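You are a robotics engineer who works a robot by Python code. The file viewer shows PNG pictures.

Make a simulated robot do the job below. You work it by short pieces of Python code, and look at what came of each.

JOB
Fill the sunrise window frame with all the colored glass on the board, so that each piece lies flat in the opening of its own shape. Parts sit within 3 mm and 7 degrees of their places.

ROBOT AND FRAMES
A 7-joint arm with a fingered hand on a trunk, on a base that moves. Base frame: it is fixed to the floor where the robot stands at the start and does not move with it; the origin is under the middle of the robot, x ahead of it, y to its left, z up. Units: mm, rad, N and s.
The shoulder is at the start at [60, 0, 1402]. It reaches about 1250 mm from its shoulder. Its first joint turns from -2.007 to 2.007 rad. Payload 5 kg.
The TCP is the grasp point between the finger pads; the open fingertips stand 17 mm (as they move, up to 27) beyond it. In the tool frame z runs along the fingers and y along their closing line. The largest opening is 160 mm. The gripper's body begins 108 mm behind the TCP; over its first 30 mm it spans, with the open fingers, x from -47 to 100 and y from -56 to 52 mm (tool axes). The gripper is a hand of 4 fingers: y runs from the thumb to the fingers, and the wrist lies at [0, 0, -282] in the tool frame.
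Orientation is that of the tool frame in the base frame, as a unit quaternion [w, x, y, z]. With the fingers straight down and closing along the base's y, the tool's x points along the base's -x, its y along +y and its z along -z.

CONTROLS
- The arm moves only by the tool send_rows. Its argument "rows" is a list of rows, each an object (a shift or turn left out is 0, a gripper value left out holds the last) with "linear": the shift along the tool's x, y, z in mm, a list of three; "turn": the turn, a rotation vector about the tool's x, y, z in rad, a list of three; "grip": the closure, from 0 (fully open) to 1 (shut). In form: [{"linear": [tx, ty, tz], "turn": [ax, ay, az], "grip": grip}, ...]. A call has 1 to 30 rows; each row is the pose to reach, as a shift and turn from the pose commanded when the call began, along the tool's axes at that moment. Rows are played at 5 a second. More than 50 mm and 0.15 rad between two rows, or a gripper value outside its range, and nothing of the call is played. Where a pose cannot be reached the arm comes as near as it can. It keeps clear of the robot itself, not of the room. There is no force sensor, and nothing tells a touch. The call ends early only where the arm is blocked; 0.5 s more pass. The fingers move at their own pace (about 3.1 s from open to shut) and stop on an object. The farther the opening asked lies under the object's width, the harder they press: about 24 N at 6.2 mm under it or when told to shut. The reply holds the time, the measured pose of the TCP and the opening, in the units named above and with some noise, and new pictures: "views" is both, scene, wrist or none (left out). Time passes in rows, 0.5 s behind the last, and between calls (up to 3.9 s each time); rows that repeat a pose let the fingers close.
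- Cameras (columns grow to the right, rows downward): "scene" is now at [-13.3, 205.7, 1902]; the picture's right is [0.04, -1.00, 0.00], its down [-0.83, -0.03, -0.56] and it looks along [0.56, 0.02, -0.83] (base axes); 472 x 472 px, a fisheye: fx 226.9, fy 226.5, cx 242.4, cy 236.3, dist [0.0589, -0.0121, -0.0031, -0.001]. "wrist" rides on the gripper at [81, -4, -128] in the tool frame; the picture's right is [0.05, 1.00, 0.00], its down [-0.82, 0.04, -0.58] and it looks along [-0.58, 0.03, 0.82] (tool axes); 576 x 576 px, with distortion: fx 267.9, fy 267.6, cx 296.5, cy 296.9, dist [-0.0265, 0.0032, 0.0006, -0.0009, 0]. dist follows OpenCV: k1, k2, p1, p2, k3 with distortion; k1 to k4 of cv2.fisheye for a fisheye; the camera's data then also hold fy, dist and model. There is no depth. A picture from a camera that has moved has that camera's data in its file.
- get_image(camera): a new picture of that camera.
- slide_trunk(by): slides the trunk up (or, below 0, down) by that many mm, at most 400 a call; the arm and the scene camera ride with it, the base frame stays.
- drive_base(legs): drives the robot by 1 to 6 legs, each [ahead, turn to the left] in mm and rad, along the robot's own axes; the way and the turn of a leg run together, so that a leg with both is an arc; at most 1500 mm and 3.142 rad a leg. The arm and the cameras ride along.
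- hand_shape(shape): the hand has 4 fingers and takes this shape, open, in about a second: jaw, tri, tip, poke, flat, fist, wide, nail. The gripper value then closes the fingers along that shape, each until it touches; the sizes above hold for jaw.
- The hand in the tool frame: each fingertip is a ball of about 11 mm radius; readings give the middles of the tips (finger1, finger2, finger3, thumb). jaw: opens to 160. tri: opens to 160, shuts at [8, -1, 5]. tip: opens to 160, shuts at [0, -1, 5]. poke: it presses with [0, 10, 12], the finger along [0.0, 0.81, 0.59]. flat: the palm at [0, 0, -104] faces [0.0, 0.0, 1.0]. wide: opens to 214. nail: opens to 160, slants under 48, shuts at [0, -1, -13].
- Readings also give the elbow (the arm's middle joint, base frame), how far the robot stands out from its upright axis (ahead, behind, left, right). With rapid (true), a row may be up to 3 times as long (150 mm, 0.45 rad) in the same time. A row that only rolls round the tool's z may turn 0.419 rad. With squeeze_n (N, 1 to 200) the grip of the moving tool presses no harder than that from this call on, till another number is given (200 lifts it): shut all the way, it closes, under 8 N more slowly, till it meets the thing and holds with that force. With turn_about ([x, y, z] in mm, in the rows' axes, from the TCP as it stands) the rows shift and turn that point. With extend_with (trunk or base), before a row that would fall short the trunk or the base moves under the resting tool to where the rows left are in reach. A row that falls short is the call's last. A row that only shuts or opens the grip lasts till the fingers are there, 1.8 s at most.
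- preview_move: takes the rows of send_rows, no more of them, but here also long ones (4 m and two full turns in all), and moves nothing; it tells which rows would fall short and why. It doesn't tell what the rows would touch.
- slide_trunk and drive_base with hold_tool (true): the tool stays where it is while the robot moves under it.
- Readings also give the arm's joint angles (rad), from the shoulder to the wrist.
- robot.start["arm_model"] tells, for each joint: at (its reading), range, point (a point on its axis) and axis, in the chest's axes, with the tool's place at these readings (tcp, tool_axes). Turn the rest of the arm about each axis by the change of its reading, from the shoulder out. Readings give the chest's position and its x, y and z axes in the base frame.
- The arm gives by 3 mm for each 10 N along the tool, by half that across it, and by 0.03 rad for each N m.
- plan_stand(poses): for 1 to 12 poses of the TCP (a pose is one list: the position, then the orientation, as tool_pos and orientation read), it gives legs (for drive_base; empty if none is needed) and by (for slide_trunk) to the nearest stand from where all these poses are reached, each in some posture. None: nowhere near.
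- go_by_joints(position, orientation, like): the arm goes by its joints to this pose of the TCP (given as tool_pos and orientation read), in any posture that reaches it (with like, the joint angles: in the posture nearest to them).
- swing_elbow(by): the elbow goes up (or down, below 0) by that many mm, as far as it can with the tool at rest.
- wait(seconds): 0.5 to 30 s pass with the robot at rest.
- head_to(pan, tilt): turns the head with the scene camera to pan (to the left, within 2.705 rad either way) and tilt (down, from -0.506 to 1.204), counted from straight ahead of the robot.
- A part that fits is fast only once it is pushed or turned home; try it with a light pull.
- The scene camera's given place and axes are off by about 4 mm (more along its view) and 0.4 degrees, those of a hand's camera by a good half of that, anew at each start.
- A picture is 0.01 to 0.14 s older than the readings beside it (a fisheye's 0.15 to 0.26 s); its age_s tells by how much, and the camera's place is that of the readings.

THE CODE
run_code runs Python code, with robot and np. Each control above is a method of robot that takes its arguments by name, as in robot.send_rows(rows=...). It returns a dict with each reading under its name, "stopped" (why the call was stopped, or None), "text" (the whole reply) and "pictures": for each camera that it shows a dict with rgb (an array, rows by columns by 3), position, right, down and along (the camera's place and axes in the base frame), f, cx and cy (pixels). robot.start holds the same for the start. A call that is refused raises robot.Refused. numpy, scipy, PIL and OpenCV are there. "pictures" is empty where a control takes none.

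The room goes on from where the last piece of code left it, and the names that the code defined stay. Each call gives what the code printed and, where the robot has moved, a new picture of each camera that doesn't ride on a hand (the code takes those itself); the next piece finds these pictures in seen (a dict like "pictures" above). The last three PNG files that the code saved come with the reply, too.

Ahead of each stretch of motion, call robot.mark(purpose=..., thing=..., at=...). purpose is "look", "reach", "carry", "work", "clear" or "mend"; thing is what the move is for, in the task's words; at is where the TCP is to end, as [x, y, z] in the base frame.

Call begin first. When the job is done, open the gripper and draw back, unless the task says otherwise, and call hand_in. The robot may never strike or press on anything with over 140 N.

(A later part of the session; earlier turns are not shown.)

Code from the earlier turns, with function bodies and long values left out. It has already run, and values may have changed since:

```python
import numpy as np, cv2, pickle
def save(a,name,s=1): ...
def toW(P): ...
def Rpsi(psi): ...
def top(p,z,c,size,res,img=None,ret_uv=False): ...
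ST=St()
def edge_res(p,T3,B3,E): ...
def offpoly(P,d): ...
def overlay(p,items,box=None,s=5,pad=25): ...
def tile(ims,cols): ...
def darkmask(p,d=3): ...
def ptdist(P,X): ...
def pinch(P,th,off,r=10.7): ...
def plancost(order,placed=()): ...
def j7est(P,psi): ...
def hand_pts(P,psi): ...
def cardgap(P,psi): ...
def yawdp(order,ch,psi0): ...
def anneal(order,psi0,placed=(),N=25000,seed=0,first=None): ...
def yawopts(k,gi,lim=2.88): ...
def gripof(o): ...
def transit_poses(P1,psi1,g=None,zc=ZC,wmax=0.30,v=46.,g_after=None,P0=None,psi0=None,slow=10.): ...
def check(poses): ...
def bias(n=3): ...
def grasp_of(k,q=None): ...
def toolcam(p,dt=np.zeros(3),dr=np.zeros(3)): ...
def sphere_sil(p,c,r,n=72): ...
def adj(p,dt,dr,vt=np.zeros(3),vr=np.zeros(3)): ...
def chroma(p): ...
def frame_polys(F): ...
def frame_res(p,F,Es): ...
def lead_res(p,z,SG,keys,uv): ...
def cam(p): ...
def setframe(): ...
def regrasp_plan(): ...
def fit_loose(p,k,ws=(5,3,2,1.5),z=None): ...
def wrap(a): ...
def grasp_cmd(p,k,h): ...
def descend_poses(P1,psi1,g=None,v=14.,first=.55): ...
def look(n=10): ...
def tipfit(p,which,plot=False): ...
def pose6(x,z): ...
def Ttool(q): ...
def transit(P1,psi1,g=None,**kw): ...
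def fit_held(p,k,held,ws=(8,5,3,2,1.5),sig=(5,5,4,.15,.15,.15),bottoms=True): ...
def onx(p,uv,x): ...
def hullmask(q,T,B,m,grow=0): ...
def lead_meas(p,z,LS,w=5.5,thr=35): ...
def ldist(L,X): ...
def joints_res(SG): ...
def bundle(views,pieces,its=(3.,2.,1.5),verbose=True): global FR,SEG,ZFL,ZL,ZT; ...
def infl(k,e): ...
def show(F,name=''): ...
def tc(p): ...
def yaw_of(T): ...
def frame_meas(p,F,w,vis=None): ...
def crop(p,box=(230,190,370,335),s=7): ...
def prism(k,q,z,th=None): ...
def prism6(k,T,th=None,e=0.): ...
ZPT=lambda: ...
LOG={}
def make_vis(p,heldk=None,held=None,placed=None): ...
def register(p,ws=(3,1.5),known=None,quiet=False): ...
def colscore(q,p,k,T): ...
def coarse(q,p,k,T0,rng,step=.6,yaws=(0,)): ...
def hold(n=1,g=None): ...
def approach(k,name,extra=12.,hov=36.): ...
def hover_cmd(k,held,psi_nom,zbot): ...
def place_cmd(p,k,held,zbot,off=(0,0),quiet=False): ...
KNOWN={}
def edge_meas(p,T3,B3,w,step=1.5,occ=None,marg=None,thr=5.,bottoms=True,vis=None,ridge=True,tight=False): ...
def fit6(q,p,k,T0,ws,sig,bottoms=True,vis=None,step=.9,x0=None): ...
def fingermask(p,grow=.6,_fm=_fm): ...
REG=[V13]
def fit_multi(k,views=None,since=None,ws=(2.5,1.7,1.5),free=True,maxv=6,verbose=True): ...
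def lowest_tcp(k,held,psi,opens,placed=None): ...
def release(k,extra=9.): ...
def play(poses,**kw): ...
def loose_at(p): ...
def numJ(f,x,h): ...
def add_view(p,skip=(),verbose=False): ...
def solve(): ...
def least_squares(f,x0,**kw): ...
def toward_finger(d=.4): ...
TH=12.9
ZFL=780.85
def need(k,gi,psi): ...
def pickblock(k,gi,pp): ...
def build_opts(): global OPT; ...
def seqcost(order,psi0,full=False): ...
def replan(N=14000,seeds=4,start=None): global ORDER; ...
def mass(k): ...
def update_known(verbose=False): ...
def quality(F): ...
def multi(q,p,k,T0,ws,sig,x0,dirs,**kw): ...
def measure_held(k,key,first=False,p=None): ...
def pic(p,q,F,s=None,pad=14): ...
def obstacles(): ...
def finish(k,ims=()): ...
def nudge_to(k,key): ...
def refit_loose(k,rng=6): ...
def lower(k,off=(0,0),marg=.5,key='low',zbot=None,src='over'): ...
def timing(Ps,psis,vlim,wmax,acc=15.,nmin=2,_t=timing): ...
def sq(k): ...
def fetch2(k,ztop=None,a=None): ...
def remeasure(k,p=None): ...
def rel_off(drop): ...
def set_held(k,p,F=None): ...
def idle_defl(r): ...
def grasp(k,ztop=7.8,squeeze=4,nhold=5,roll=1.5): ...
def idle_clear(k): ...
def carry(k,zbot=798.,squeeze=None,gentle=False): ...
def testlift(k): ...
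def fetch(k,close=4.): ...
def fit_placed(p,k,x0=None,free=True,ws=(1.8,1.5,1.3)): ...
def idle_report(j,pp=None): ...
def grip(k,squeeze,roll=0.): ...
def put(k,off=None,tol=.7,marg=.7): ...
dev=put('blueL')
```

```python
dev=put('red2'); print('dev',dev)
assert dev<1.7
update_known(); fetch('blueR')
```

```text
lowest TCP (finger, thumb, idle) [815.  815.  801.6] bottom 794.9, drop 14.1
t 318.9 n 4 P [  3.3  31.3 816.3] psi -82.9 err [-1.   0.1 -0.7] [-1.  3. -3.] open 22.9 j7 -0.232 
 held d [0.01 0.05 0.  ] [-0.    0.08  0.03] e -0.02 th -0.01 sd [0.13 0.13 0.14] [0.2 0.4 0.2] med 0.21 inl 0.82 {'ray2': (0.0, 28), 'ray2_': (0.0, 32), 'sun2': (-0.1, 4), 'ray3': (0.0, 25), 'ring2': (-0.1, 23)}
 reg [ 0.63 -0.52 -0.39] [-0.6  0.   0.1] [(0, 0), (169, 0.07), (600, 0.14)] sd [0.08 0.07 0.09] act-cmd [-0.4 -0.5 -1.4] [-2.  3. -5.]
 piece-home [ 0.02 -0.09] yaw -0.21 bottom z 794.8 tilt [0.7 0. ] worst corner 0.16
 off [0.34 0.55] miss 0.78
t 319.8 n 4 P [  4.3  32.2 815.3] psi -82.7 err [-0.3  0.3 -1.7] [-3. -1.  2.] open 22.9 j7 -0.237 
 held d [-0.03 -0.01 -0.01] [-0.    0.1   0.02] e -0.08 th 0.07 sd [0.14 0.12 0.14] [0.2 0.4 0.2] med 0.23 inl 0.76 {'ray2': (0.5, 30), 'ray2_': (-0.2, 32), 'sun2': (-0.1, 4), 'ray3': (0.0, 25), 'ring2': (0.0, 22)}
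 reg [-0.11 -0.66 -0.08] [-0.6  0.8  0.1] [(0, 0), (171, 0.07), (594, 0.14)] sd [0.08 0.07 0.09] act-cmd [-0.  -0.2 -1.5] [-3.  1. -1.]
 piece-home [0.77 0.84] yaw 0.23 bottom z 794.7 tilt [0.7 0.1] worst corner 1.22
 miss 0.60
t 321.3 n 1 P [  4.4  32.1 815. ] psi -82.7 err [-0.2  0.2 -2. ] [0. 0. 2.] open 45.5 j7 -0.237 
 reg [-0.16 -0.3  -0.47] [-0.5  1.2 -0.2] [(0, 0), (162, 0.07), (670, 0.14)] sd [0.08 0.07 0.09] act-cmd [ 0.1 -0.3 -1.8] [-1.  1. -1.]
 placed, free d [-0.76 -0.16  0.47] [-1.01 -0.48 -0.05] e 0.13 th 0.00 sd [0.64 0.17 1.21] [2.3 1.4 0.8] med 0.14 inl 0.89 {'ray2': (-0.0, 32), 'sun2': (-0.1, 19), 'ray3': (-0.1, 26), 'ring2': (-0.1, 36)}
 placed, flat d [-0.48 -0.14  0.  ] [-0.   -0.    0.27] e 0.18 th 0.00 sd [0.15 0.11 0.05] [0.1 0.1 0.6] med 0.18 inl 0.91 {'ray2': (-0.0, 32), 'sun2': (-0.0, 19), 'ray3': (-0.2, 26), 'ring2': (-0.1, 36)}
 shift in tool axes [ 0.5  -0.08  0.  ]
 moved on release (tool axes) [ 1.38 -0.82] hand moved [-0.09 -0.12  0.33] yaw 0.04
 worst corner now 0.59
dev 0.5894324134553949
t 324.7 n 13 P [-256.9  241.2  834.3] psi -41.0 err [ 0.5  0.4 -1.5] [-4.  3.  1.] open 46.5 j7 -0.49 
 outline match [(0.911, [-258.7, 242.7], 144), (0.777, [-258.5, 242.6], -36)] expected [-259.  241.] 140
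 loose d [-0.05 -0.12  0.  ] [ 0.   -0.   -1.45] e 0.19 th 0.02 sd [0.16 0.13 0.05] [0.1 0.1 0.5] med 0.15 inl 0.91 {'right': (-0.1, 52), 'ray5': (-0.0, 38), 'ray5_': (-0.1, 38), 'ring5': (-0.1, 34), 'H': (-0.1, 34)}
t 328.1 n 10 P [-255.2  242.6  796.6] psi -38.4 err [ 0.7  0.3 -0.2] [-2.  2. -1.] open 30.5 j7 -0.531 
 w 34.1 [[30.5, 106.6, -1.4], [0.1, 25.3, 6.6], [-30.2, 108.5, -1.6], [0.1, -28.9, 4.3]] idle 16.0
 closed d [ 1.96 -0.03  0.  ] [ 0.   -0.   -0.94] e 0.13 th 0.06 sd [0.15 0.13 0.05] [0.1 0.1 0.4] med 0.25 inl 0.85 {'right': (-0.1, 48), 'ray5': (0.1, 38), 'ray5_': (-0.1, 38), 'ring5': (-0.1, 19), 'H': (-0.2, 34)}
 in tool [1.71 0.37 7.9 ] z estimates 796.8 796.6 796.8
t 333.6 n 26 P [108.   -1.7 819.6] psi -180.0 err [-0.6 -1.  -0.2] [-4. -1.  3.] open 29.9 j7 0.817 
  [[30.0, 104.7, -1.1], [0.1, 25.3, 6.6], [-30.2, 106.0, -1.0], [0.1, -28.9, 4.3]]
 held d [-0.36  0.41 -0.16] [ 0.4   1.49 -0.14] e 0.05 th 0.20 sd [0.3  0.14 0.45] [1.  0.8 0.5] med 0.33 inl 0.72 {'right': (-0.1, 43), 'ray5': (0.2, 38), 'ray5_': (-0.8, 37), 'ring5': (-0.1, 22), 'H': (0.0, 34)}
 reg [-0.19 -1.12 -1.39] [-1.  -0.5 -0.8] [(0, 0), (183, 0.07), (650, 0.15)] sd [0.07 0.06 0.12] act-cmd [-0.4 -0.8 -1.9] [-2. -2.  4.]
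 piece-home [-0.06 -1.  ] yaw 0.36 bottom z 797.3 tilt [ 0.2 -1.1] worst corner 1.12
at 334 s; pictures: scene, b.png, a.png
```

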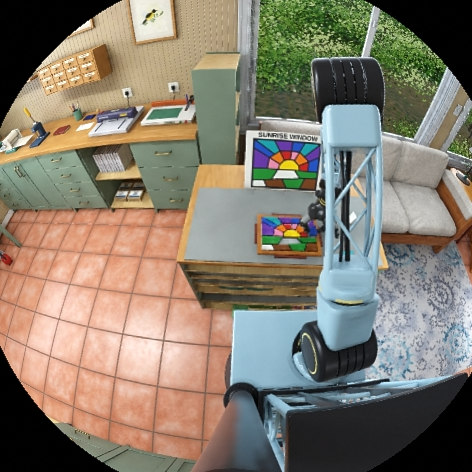

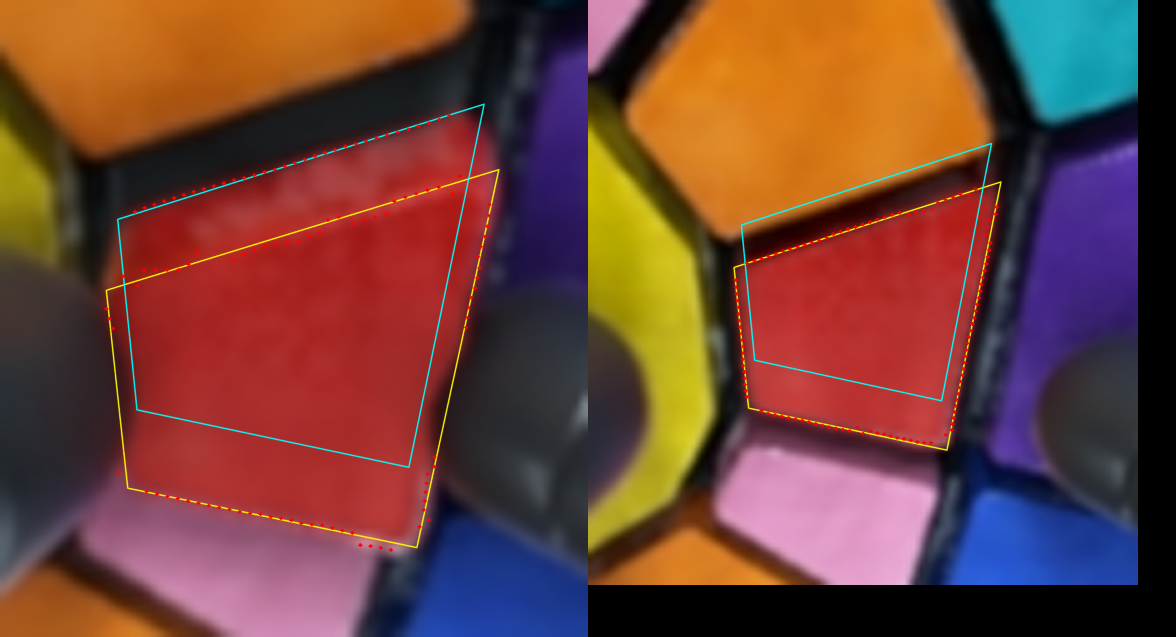

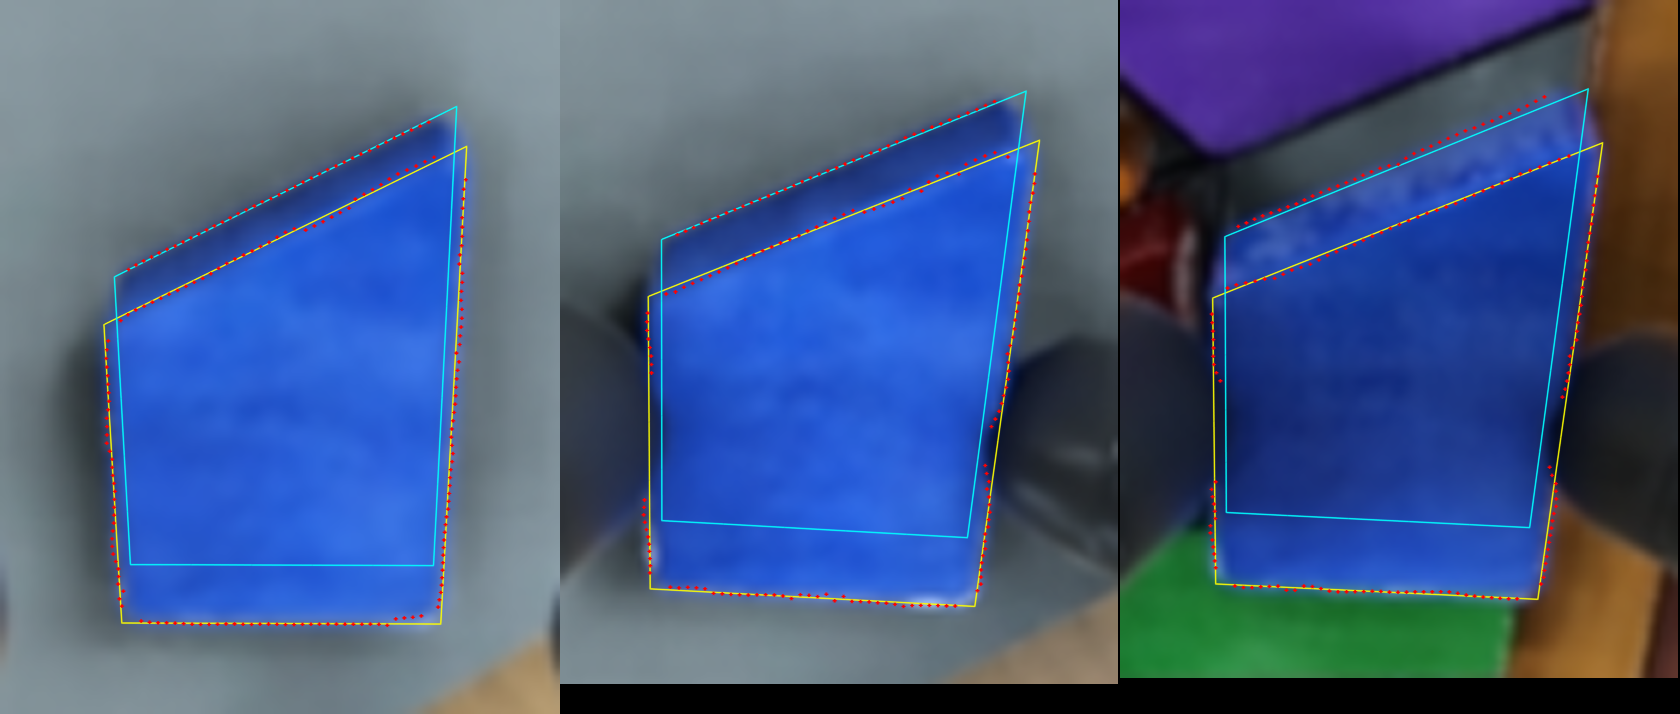

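```python
dev=put('blueR'); print('dev',dev)
update_known()
for j in ('purpleR','orange1','tealL','blueL','red2','purpleT','yellow'): fit_multi(j)
Fm=fit_multi('purpleR',maxv=8)
ims=[]
for (_,p,q,vis),E in zip(Fm['use'],Fm['Es']):
    ims.append(pic(p,q,dict(M=Fm['M'],E=E,T=Fm['T']),pad=20)); print(q['position'].round(0))
ims=[cv2.resize(i,None,fx=min(480/i.shape[0],560/i.shape[1]),fy=min(480/i.shape[0],560/i.shape[1])) for i in ims]
save(tile(ims,3),'a.png')
```

```text
lowest TCP (finger, thumb, idle) [808.7 815.  801.3] bottom 795.1, drop 14.3
t 334.9 n 4 P [108.2  -1.1 816.3] psi -180.2 err [-0.6 -0.5 -0.9] [-4. -3. -1.] open 29.9 j7 0.82 
 held d [ 0.01  0.1  -0.  ] [ 0.01  0.03 -0.03] e 0.07 th 0.20 sd [0.14 0.11 0.14] [0.2 0.4 0.2] med 0.39 inl 0.69 {'right': (-0.1, 41), 'ray5': (0.3, 38), 'ray5_': (-0.8, 38), 'ring5': (0.0, 22), 'H': (-0.0, 34)}
 reg [ 0.1  -0.3  -0.92] [-0.2 -1.3 -2.5] [(0, 0), (181, 0.08), (639, 0.17)] sd [0.07 0.06 0.12] act-cmd [-1.  -0.4 -2. ] [-1. -2. -1.]
 piece-home [-0.27 -0.5 ] yaw -0.08 bottom z 794.5 tilt [ 0.2 -1.2] worst corner 0.60
 off [ 0.5 -0.4] miss 0.81
t 335.8 n 4 P [ 1.083e+02 -4.000e-01  8.160e+02] psi -180.1 err [-1.3  0.1 -1.2] [-4. -3. -3.] open 29.9 j7 0.819 
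 held d [ 0.01  0.02 -0.  ] [ 0.02 -0.04 -0.02] e 0.04 th 0.20 sd [0.14 0.11 0.14] [0.2 0.4 0.2] med 0.36 inl 0.68 {'right': (-0.1, 41), 'ray5': (0.2, 38), 'ray5_': (-0.8, 38), 'ring5': (0.1, 22), 'H': (-0.1, 34)}
 reg [-0.82 -0.06 -0.8 ] [-0.3 -1.2 -1.8] [(0, 0), (181, 0.06), (640, 0.17)] sd [0.07 0.06 0.12] act-cmd [-1.  -0.5 -2.1] [-1. -1. -3.]
 piece-home [ 0.47 -0.45] yaw -0.06 bottom z 794.4 tilt [ 0.3 -1.1] worst corner 0.68
 miss 0.08
t 337.3 n 1 P [ 1.085e+02 -5.000e-01  8.158e+02] psi -180.1 err [-1.1  0.1 -1.4] [-3. -5. -3.] open 44.9 j7 0.82 
 reg [-0.79 -0.07 -0.84] [-0.3 -1.3 -1.8] [(0, 0), (185, 0.07), (651, 0.16)] sd [0.07 0.05 0.11] act-cmd [-0.8 -0.5 -2.2] [-1. -2. -3.]
 placed, free d [0.   0.49 0.61] [-0.36 -0.49 -1.2 ] e 0.11 th 0.00 sd [0.15 0.62 1.16] [1.1 1.9 0.6] med 0.19 inl 0.83 {'right': (-0.1, 52), 'ray5': (-0.0, 38), 'ring5': (-0.0, 34), 'H': (-0.0, 34)}
 placed, flat d [0.01 0.14 0.  ] [-0.   -0.   -1.15] e 0.20 th 0.00 sd [0.13 0.16 0.05] [0.1 0.1 0.5] med 0.20 inl 0.84 {'right': (-0.1, 52), 'ray5': (-0.1, 38), 'ring5': (0.0, 34), 'H': (-0.2, 34)}
 shift in tool axes [ 0.14  0.01 -0.  ]
 moved on release (tool axes) [ 0.62 -0.47] hand moved [-0.02  0.2   0.13] yaw -1.09
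 worst corner now 0.66
dev 0.6628650664783488
purpleR  6 views  dxy [0.79 1.45] yaw 0.3 dz 0.39±0.17 tilt [1.6 0.6] ± [0.6 0.6] corners [-0.   1.2  0.4 -0.2] e 0.14 med 0.32
orange1  6 views  dxy [ 0.67 -0.31] yaw 0.5 dz 0.06±0.16 tilt [1.1 0.3] ± [0.7 0.7] corners [ 0.2 -0.4 -0.2  0.5] e 0.08 med 0.41
tealL    5 views  dxy [-0.64  0.2 ] yaw -0.3 dz 0.08±0.21 tilt [0.5 0.2] ± [0.8 0.6] corners [ 0.2  0.4 -0.2 -0.2] e 0.06 med 0.26
blueL    2 views  dxy [ 0.12 -0.72] yaw 0.2 dz 0.42±0.35 tilt [0.1 0.6] ± [2.4 1.6] corners [ 0.8  0.8  0.1 -0. ] e 0.09 med 0.24
red2     2 views  dxy [-0.38 -0.39] yaw 0.4 dz 0.06±0.20 tilt [ 0.7 -0.4] ± [1.3 0.7] corners [ 0.  -0.2  0.   0.3] e 0.05 med 0.34
purpleT  3 views  dxy [-0.55  0.57] yaw 0.5 dz -0.05±0.17 tilt [-0.3 -0.4] ± [1.  0.4] corners [ 0.  -0.4 -0.1  0.2] e 0.11 med 0.25
yellow   4 views  dxy [-0.85 -0.3 ] yaw 0.3 dz -0.03±0.16 tilt [0.6 0.1] ± [0.7 0.3] corners [-0.1 -0.3 -0.1  0.1  0.2  0.2  0.1] e -0.10 med 0.32
purpleR  8 views  dxy [0.78 1.43] yaw 0.3 dz 0.41±0.15 tilt [1.3 0.3] ± [0.5 0.5] corners [ 0.1  1.1  0.3 -0.1] e 0.11 med 0.33
[106.  81. 943.]
[ 40.  -6. 936.]
[-68. -16. 932.]
[-76.  19. 944.]
[-89.  64. 937.]
[ 32.  78. 946.]
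[-88. -32. 934.]
[-157.   93.  944.]
at 337 s; pictures: scene, b.png, a.png
```

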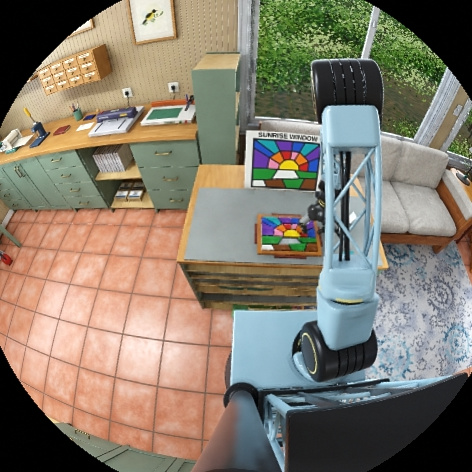

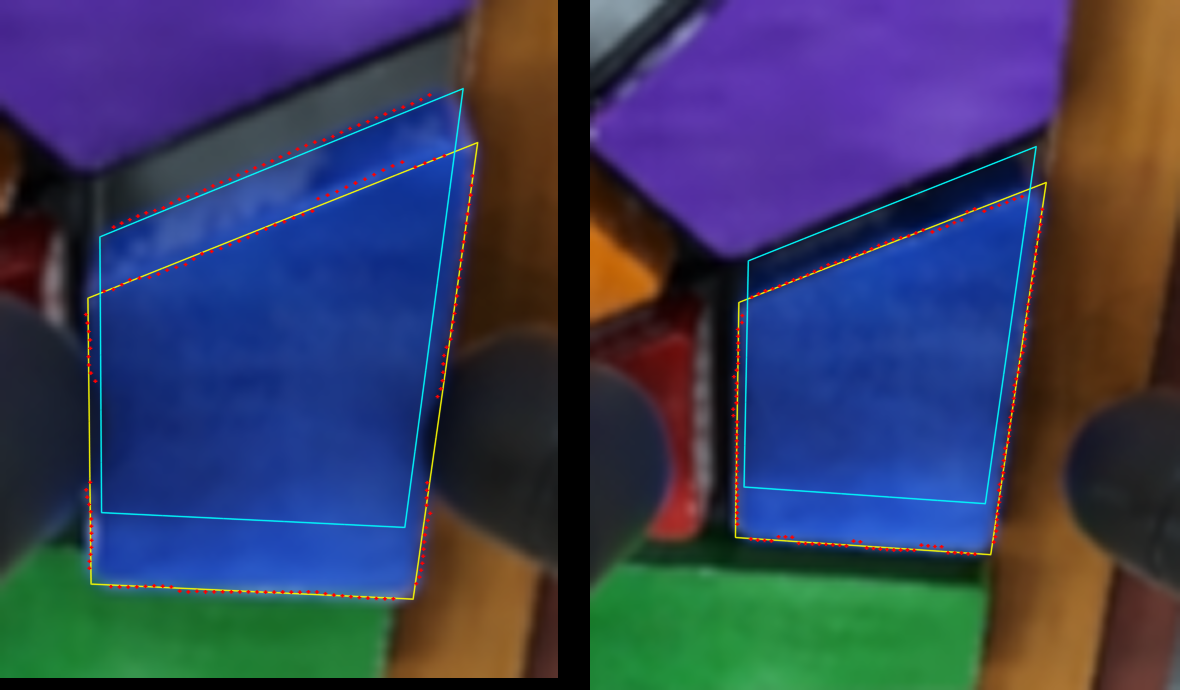

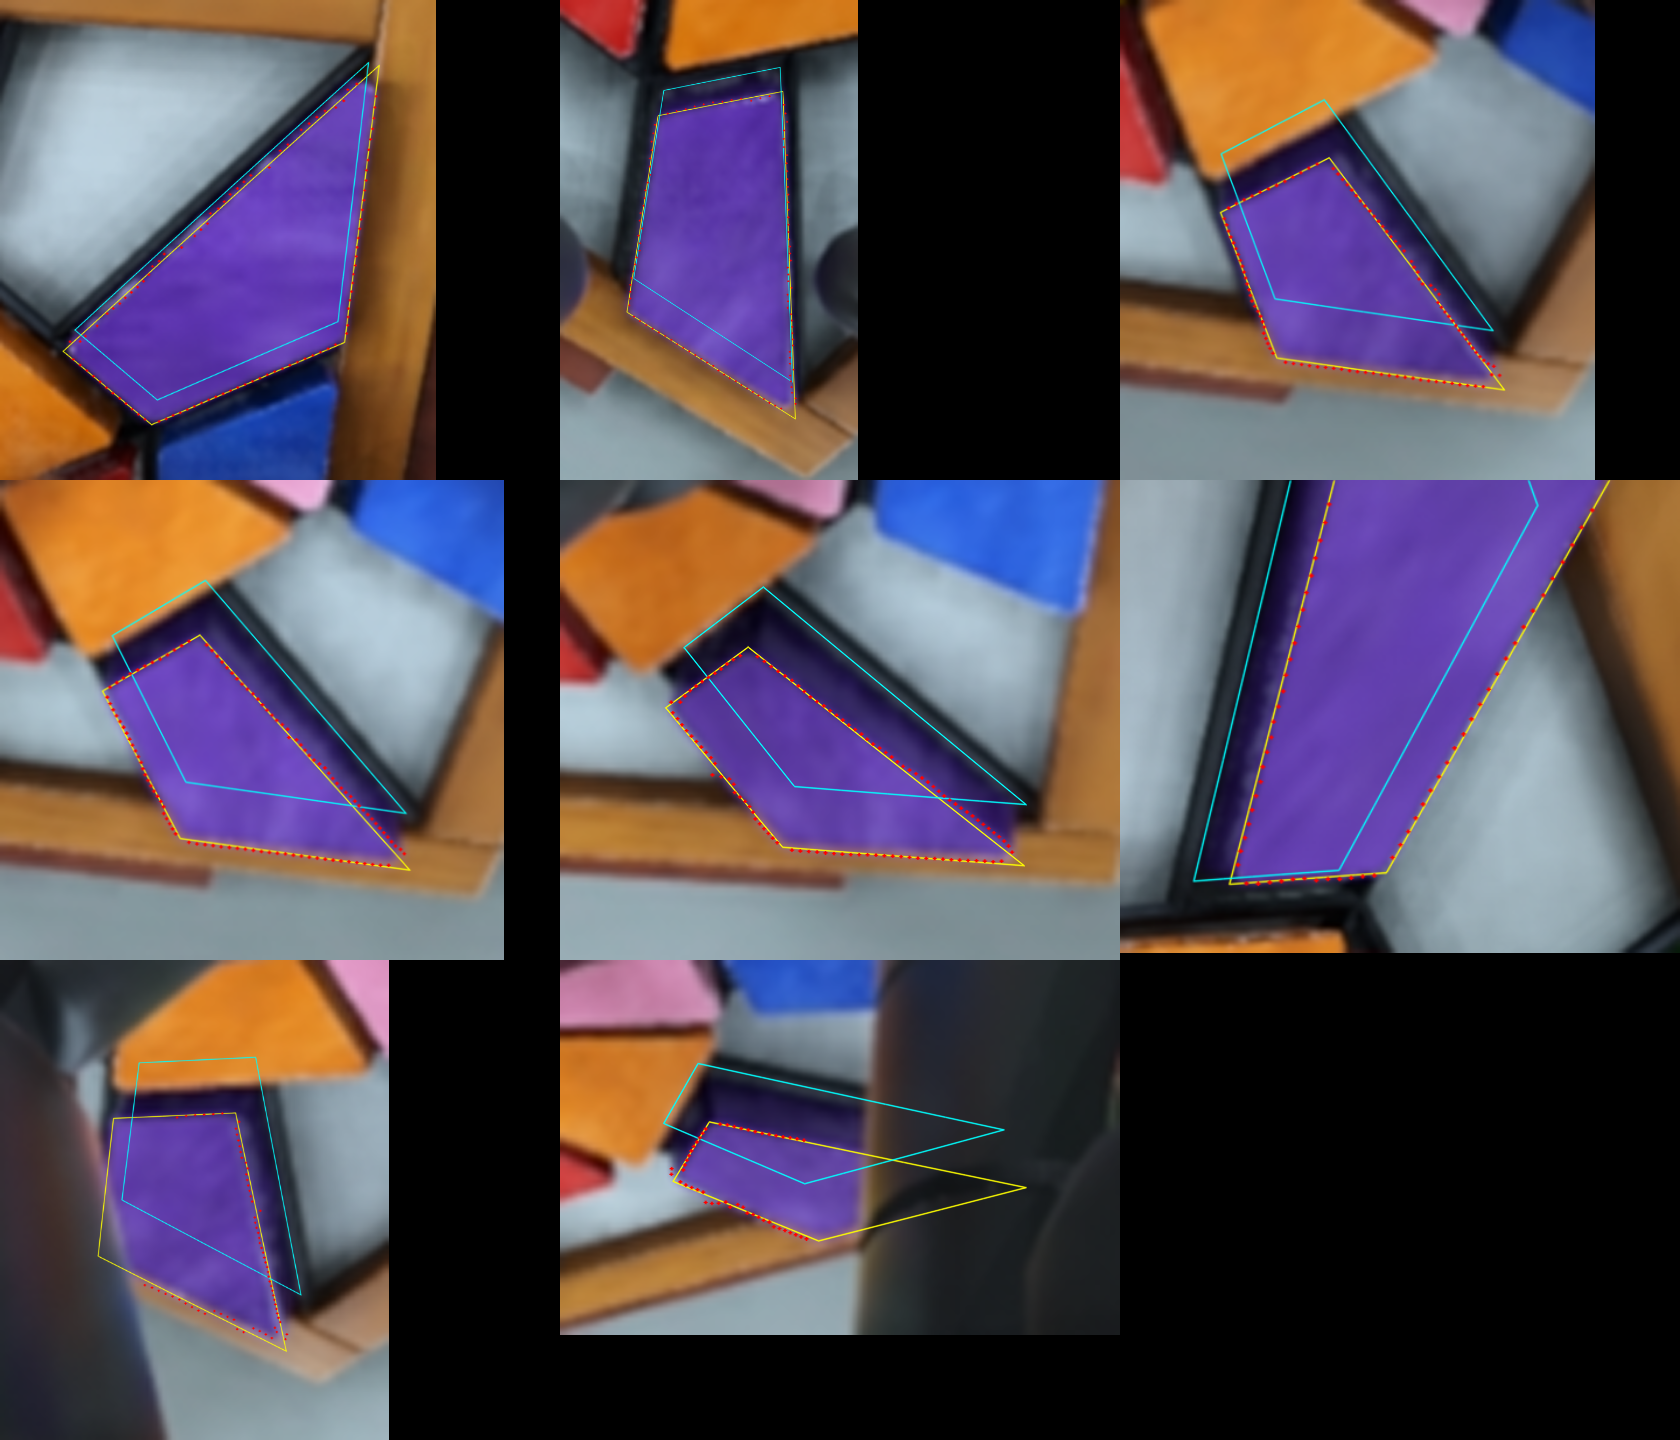

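```python
fetch('tealR')
```

```text
t 339.8 n 10 P [ 258.2 -107.9  834.9] psi -215.8 err [-0.5  0.  -0.9] [2. 2. 0.] open 43.6 j7 0.941 
 loose d [0.17 0.08 0.  ] [-0.   -0.    0.52] e 0.03 th 0.03 sd [0.17 0.16 0.05] [0.1 0.1 0.4] med 0.23 inl 0.80 {'top': (-0.0, 51), 'top_': (-0.1, 51), 'ray4': (0.2, 39), 'ring4': (-0.0, 21), 'dg2': (0.0, 73)}
t 342.6 n 10 P [ 261.2 -109.8  798.3] psi -215.2 err [ 1.3 -1.4  1.5] [-1. -6.  1.] open 33.6 j7 0.867 
 w 32.7 [[29.9, 125.0, -15.1], [0.2, 29.0, 7.1], [-30.2, 124.8, -14.8], [0.7, -28.6, 4.2]] idle -1.4
t 343.5 n 2 P [ 259.7 -107.9  796.9] psi -215.2 err [-0.2  0.4  0.1] [ 2. -0.  1.] open 30.1 j7 0.86 
   [[29.7, 122.8, -12.8], [0.0, 25.1, 6.2], [-30.3, 121.5, -11.6], [0.6, -27.6, 3.7]] idle 1.3
t 344.4 n 2 P [ 259.7 -107.9  796.8] psi -215.2 err [-0.2  0.4 -0. ] [2. 2. 1.] open 30.1 j7 0.859 
   [[29.9, 112.3, -5.0], [0.0, 25.1, 6.2], [-30.1, 105.0, -1.1], [0.6, -27.6, 3.7]] idle 14.8
 closed d [ 1.09 -0.56  0.  ] [-0.    0.   -0.18] e -0.04 th 0.01 sd [0.16 0.15 0.05] [0.1 0.1 0.3] med 0.23 inl 0.79 {'top': (-0.0, 50), 'top_': (-0.1, 52), 'ray4': (0.2, 25), 'ring4': (-0.1, 21), 'dg2': (0.1, 73)}
 in tool [3.08 2.67 7.68] z estimates 796.0 796.8 796.8
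t 347.6 n 14 P [ 75.8  63.2 817.8] psi -217.8 err [-1.6 -0.5 -1.8] [ 4. -3.  3.] open 29.1 j7 1.461 
  [[30.5, 108.8, -3.4], [-0.2, 23.3, 5.8], [-30.7, 109.4, -2.4], [0.6, -27.6, 3.7]]
 held d [-0.4  -0.4  -0.09] [-0.11  0.53  0.2 ] e -0.08 th 0.18 sd [0.35 0.17 0.46] [1.1 1.  0.5] med 0.40 inl 0.61 {'top': (0.3, 52), 'top_': (-1.0, 52), 'ray4': (0.0, 23), 'ring4': (-0.1, 20), 'dg2': (0.1, 59)}
 reg [ 0.24 -0.88 -0.65] [ 0.3 -1.2  1. ] [(0, 0), (90, 0.16), (555, 0.15)] sd [0.09 0.21 0.21] act-cmd [-1.4  0.  -2.3] [ 4. -3.  3.]
 piece-home [-1.91  0.03] yaw -0.00 bottom z 796.8 tilt [-0.6 -0.4] worst corner 1.91
at 348 s; pictures: scene, a.png
```

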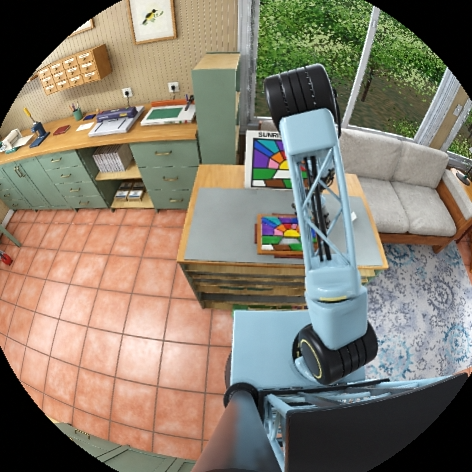

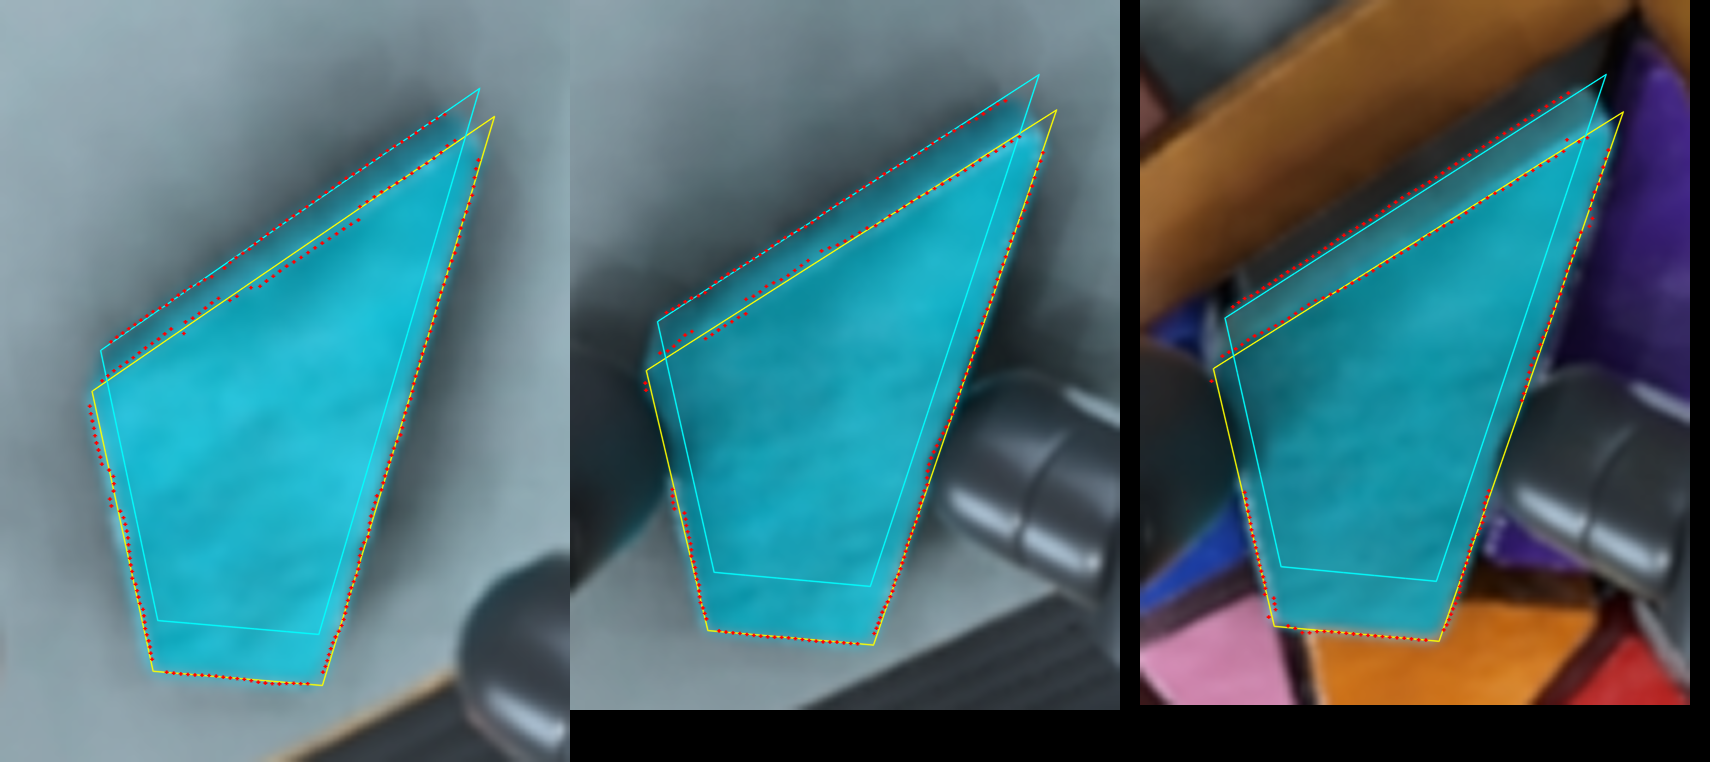

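```python
dev=put('tealR'); print('dev',dev)
assert dev<1.7
update_known(); fetch('whiteM',close=5.)
```

```text
lowest TCP (finger, thumb, idle) [815.  815.  798.9] bottom 795.3, drop 14.4
t 348.4 n 4 P [ 77.2  63.3 814.7] psi -217.7 err [-1.4  0.3 -2.6] [ 4. -1.  0.] open 29.4 j7 1.454 
 held d [-0.04  0.08 -0.01] [-0.    0.03  0.  ] e -0.04 th 0.18 sd [0.14 0.12 0.14] [0.2 0.4 0.2] med 0.44 inl 0.59 {'top': (0.3, 50), 'top_': (-1.0, 52), 'ray4': (0.1, 22), 'ring4': (-0.0, 20), 'dg2': (-0.0, 57)}
 reg [ 0.23 -0.2  -0.26] [ 0.9 -0.7  0.4] [(0, 0), (85, 0.11), (529, 0.15)] sd [0.09 0.21 0.21] act-cmd [-0.8  0.  -2.6] [ 4. -2.  1.]
 piece-home [-0.11 -0.7 ] yaw -0.00 bottom z 794.2 tilt [-0.5 -0.4] worst corner 0.71
 off [ 0.15 -0.62] miss 0.28
t 349.9 n 1 P [ 77.2  63.3 814.6] psi -217.7 err [-1.4  0.3 -2.7] [ 4. -3.  0.] open 49.1 j7 1.456 
 reg [ 0.21 -0.31 -0.31] [ 1.  -0.6  0. ] [(0, 0), (82, 0.22), (674, 0.15)] sd [0.09 0.18 0.2 ] act-cmd [-0.7 -0.  -2.8] [ 4. -3.  0.]
 placed, free d [-0.31  0.74 -0.11] [-0.33 -1.47 -0.24] e -0.01 th 0.00 sd [0.45 0.51 1.19] [1.4 2.1 0.5] med 0.16 inl 0.90 {'top': (0.1, 52), 'ray4': (0.1, 39), 'ring4': (0.0, 20), 'dg2': (-0.0, 72)}
 placed, flat d [-0.09  0.87 -0.  ] [ 0.   -0.   -0.59] e -0.07 th 0.00 sd [0.17 0.15 0.05] [0.1 0.1 0.4] med 0.20 inl 0.87 {'top': (0.2, 52), 'ray4': (0.1, 39), 'ring4': (0.1, 20), 'dg2': (0.0, 72)}
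 shift in tool axes [ 0.63 -0.6   0.  ]
 moved on release (tool axes) [ 1.27 -0.94] hand moved [-0.02  0.09  0.12] yaw -0.59
 worst corner now 1.19
dev 1.1916107301822694
t 352.8 n 10 P [336.9 104.4 833.6] psi -228.4 err [-0.6 -0.4 -2.2] [-2.  1.  4.] open 43.4 j7 1.384 
 loose d [-1.   -0.05  0.  ] [ 0. -0. -0.] e 0.17 th 0.00 sd [0.24 0.19 0.05] [0.1 0.1 0.3] med 0.12 inl 0.99 {'m1': (0.2, 40), 'Lo': (-0.1, 106), 'm2': (0.1, 32), 'H': (-0.2, 65)}
t 355.5 n 10 P [336.4 107.1 797.6] psi -228.6 err [-1.8  1.4  0.8] [9. 4. 1.] open 29.3 j7 1.367 
 w 30.8 [[29.8, 125.2, -14.9], [-0.2, 25.8, 5.5], [-30.8, 121.0, -11.5], [0.6, -28.6, 4.7]] idle 0.4
t 356.4 n 2 P [336.7 106.7 797.4] psi -228.6 err [-1.5  1.1  0.6] [8. 6. 1.] open 27.7 j7 1.365 
   [[30.1, 112.3, -4.5], [0.2, 23.3, 6.2], [-30.4, 110.7, -2.7], [0.2, -27.5, 5.3]] idle 12.0
t 357.1 n 2 P [336.7 106.7 797.4] psi -228.6 err [-1.5  1.1  0.6] [8. 6. 1.] open 27.7 j7 1.365 
   [[30.3, 102.8, 1.7], [0.2, 23.3, 6.2], [-29.8, 107.3, -0.4], [0.2, -27.5, 5.3]] idle 18.5
 closed d [-1.49  3.16  0.  ] [-0.    0.    0.13] e 0.32 th 0.02 sd [0.13 0.13 0.05] [0.1 0.1 0.2] med 0.11 inl 0.99 {'m1': (-0.1, 40), 'm1_': (-0.1, 40), 'Lo': (-0.1, 91), 'm2': (-0.1, 32), 'H': (-0.0, 56)}
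 in tool [-0.13 -2.02  8.29] z estimates 797.3 797.4 796.8
t 362.7 n 25 P [  1.7 -38.8 817.6] psi -88.4 err [-0.7 -0.2 -2.6] [1. 2. 2.] open 26.7 j7 -0.155 
  [[30.2, 100.3, 1.5], [0.1, 23.0, 5.9], [-30.1, 105.5, 0.2], [0.2, -25.4, 4.2]]
 held d [ 0.28  1.31 -0.15] [ 0.03 -0.33 -0.1 ] e 0.27 th 0.07 sd [0.27 0.11 0.45] [1.  0.4 0.2] med 0.14 inl 0.99 {'m1': (-0.0, 37), 'm1_': (-0.2, 40), 'Lo': (-0.1, 88), 'm2': (-0.0, 32), 'H': (-0.1, 47)}
 reg [ 0.61  0.6  -0.46] [-0.4  0.5 -0.1] [(0, 0), (110, 0.07), (731, 0.14)] sd [0.09 0.07 0.1 ] act-cmd [-0.4 -1.3 -2.7] [ 2.  5. -0.]
 piece-home [-0.72  0.15] yaw 0.07 bottom z 796.5 tilt [-0.1 -0.7] worst corner 0.77
at 363 s; pictures: scene, b.png, a.png
```

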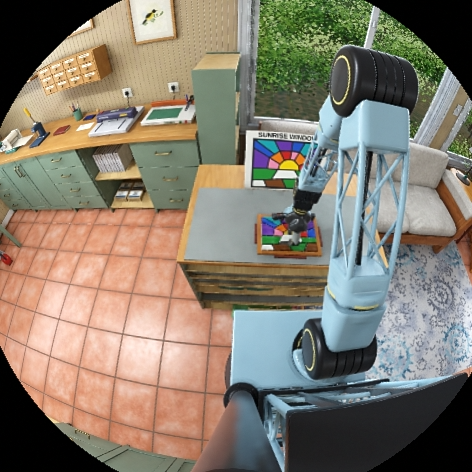

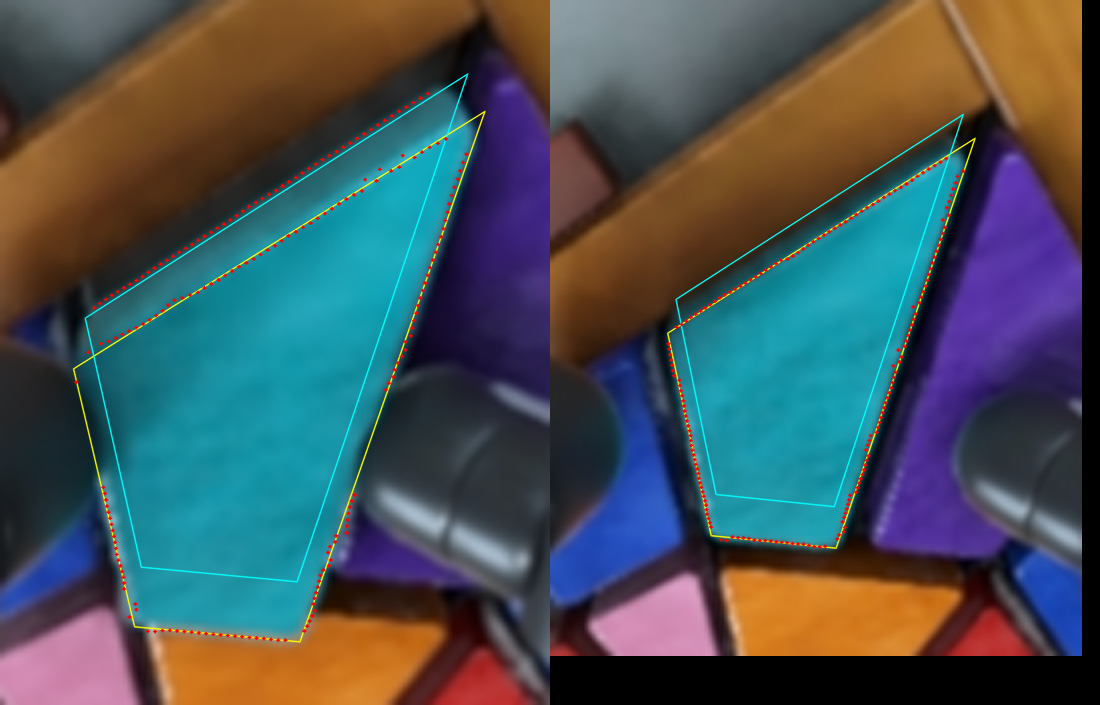

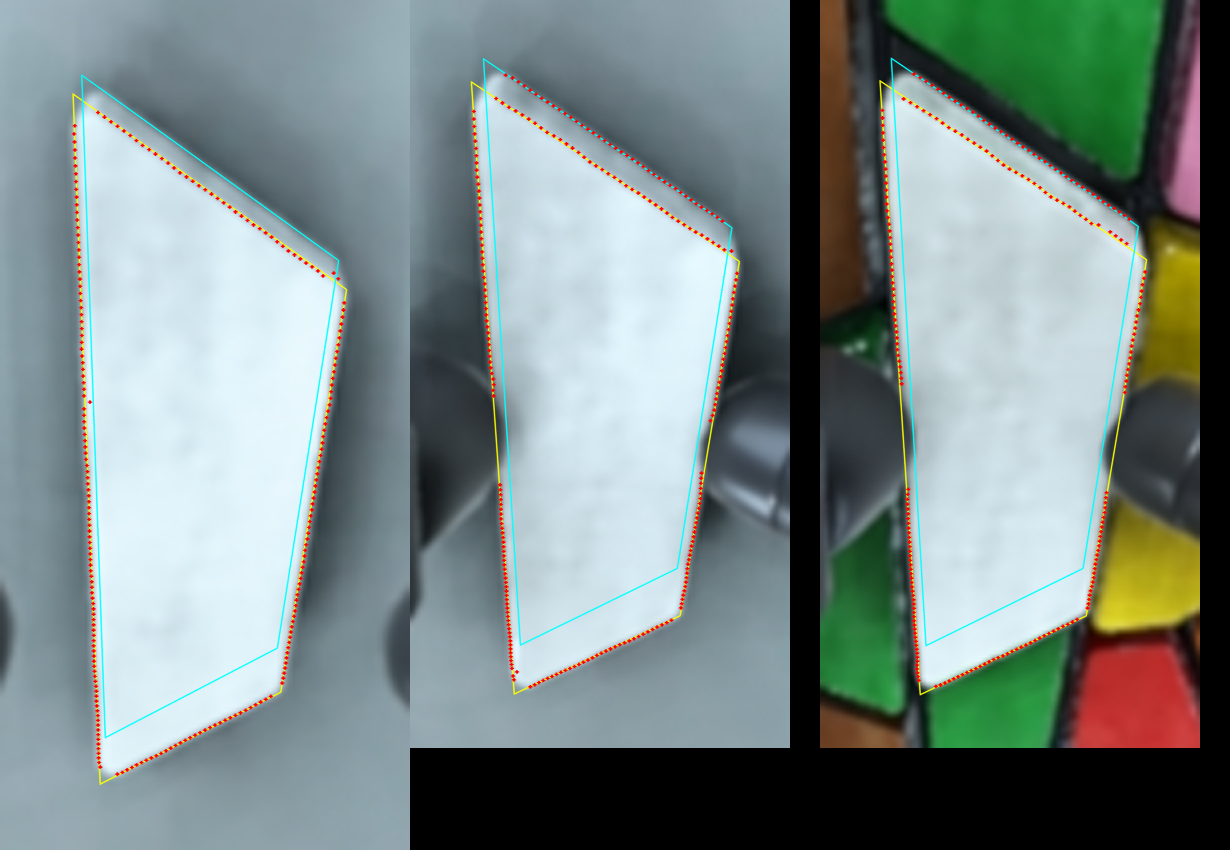

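```python
dev=put('whiteM',off=Rpsi(ST.psi)[:2,:2]@np.array([-.2,.3])); print('dev',dev)
update_known()
p=LOG['whiteM']['after']; save(p['rgb'],'a.png',2)
```

```text
lowest TCP (finger, thumb, idle) [815.  815.  808.7] bottom 794.7, drop 13.9
t 363.6 n 4 P [  2.5 -39.6 816.4] psi -88.4 err [-0.5 -0.4 -1.1] [1. 2. 3.] open 26.9 j7 -0.155 
 held d [-0.02  0.06 -0.03] [-0.   -0.03 -0.01] e 0.27 th 0.07 sd [0.13 0.09 0.14] [0.2 0.3 0.1] med 0.14 inl 0.98 {'m1': (0.0, 38), 'm1_': (-0.2, 40), 'Lo': (-0.1, 88), 'm2': (-0.0, 32), 'H': (-0.2, 47)}
 reg [ 1.24 -0.62 -1.18] [-1.6  0.1  0.7] [(0, 0), (108, 0.08), (722, 0.15)] sd [0.09 0.07 0.1 ] act-cmd [-0.6 -0.7 -2. ] [-0.  5. -1.]
 piece-home [-0.3   0.15] yaw 0.04 bottom z 794.5 tilt [-0.1 -0.6] worst corner 0.36
 off [0.19 0.31] miss 0.54
t 365.1 n 1 P [  2.3 -39.6 816. ] psi -88.4 err [-0.7 -0.3 -1.5] [1. 2. 3.] open 43.3 j7 -0.155 
 reg [ 1.23 -0.65 -1.2 ] [-1.7  0.   0.6] [(0, 0), (137, 0.08), (849, 0.15)] sd [0.08 0.06 0.09] act-cmd [-0.8 -0.6 -2.3] [ 1.  5. -1.]
 placed, free d [ 0.32 -0.31  1.02] [-0.45  0.29 -0.38] e 0.18 th 0.00 sd [0.54 0.13 1.13] [1.8 0.6 0.3] med 0.08 inl 1.00 {'m1': (0.0, 40), 'Lo': (-0.1, 106), 'm2': (0.0, 32), 'H': (-0.1, 65)}
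 placed, flat d [ 0.77 -0.28  0.  ] [-0.   -0.   -0.33] e 0.28 th 0.00 sd [0.17 0.1  0.05] [0.1 0.1 0.3] med 0.09 inl 1.00 {'m1': (-0.0, 40), 'Lo': (-0.1, 107), 'm2': (-0.0, 32), 'H': (-0.1, 65)}
 shift in tool axes [-0.76 -0.3  -0.01]
 moved on release (tool axes) [-1.07 -0.44] hand moved [0.21 0.06 0.32] yaw -0.37
 worst corner now 0.98
dev 0.982010002580005
at 365 s; pictures: scene, b.png, a.png
```

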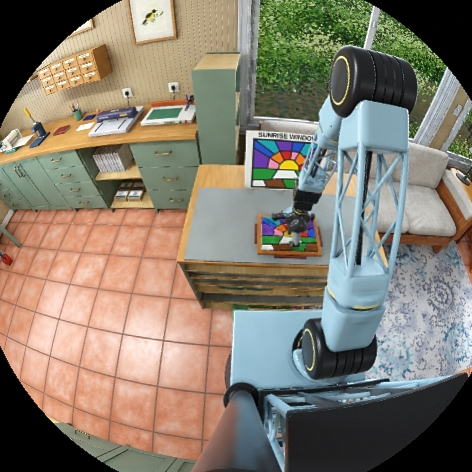

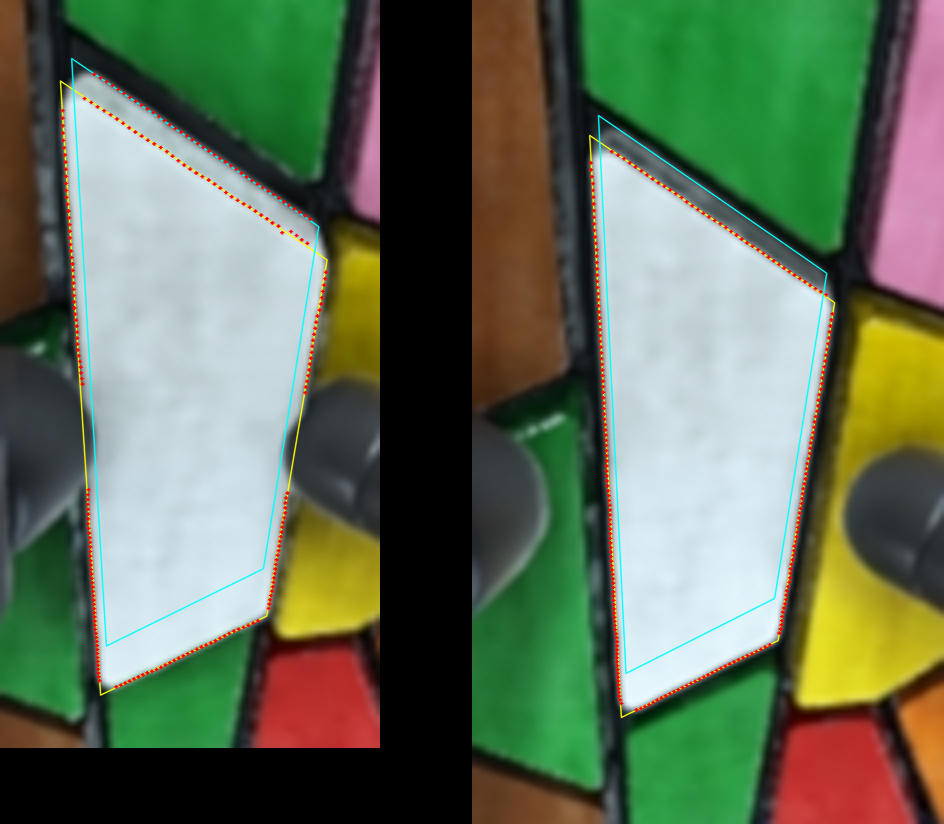

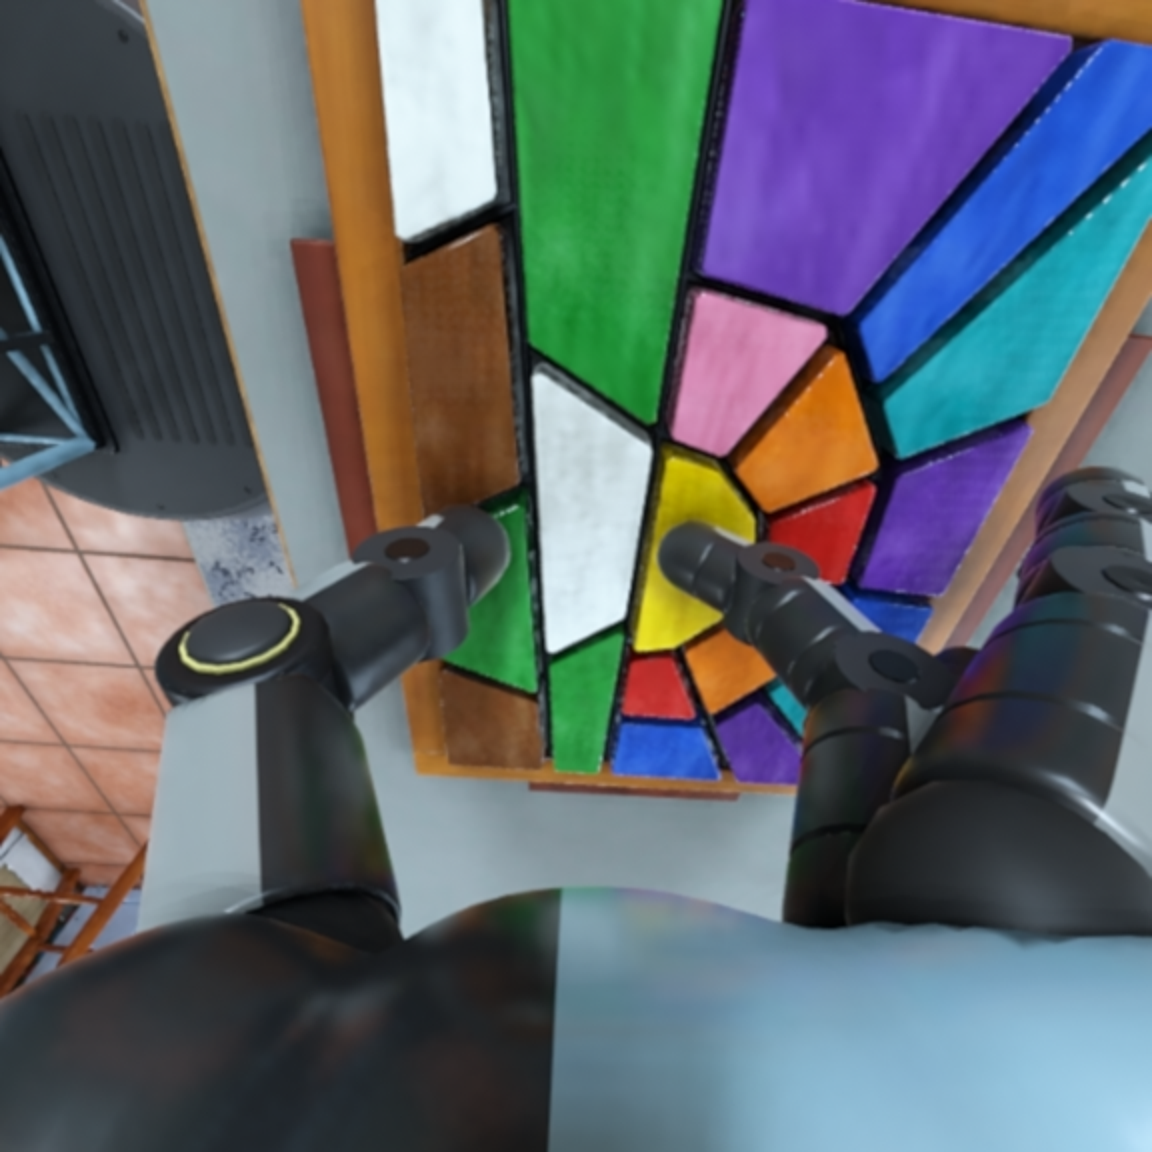

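```python
P1=np.array([-12.,-25.,955.]); P0=ST.P.copy()
s=np.array([.05,.15,.33,.56,.78,.93,1.])
poses=[(np.r_[P0[:2]+(P1-P0)[:2]*max(0,(x-.15)/.85),P0[2]+(P1-P0)[2]*x],ST.R,(0. if x>.2 else None)) for x in s]
t=check(poses)['text']; assert t.startswith('every row'),t
robot.mark(purpose='clear',thing='the finished window',at=toW(P1).tolist())
r=play(poses)
p=look(16); make_vis(p); register(p,known=KNOWN); REG.append(p); PF=p
save(p['rgb'],'a.png',2); save(top(p,ZPT(),(0,0),(320,260),.27),'b.png')
```

```text
t 367.0 n 7 P [-13.2 -25.6 952.2] psi -88.4 err [-1.2 -0.6 -2.8] [4. 2. 3.] open 118.0 j7 -0.103 
 reg [-0.48  0.43  0.66] [ 0.9  0.8 -0.3] [(0, 0), (316, 0.09), (1130, 0.16)] sd [0.17 0.19 0.16] act-cmd [-0.8 -0.3 -2.9] [ 2.  6. -1.]
at 367 s; pictures: scene, a.png, b.png
```

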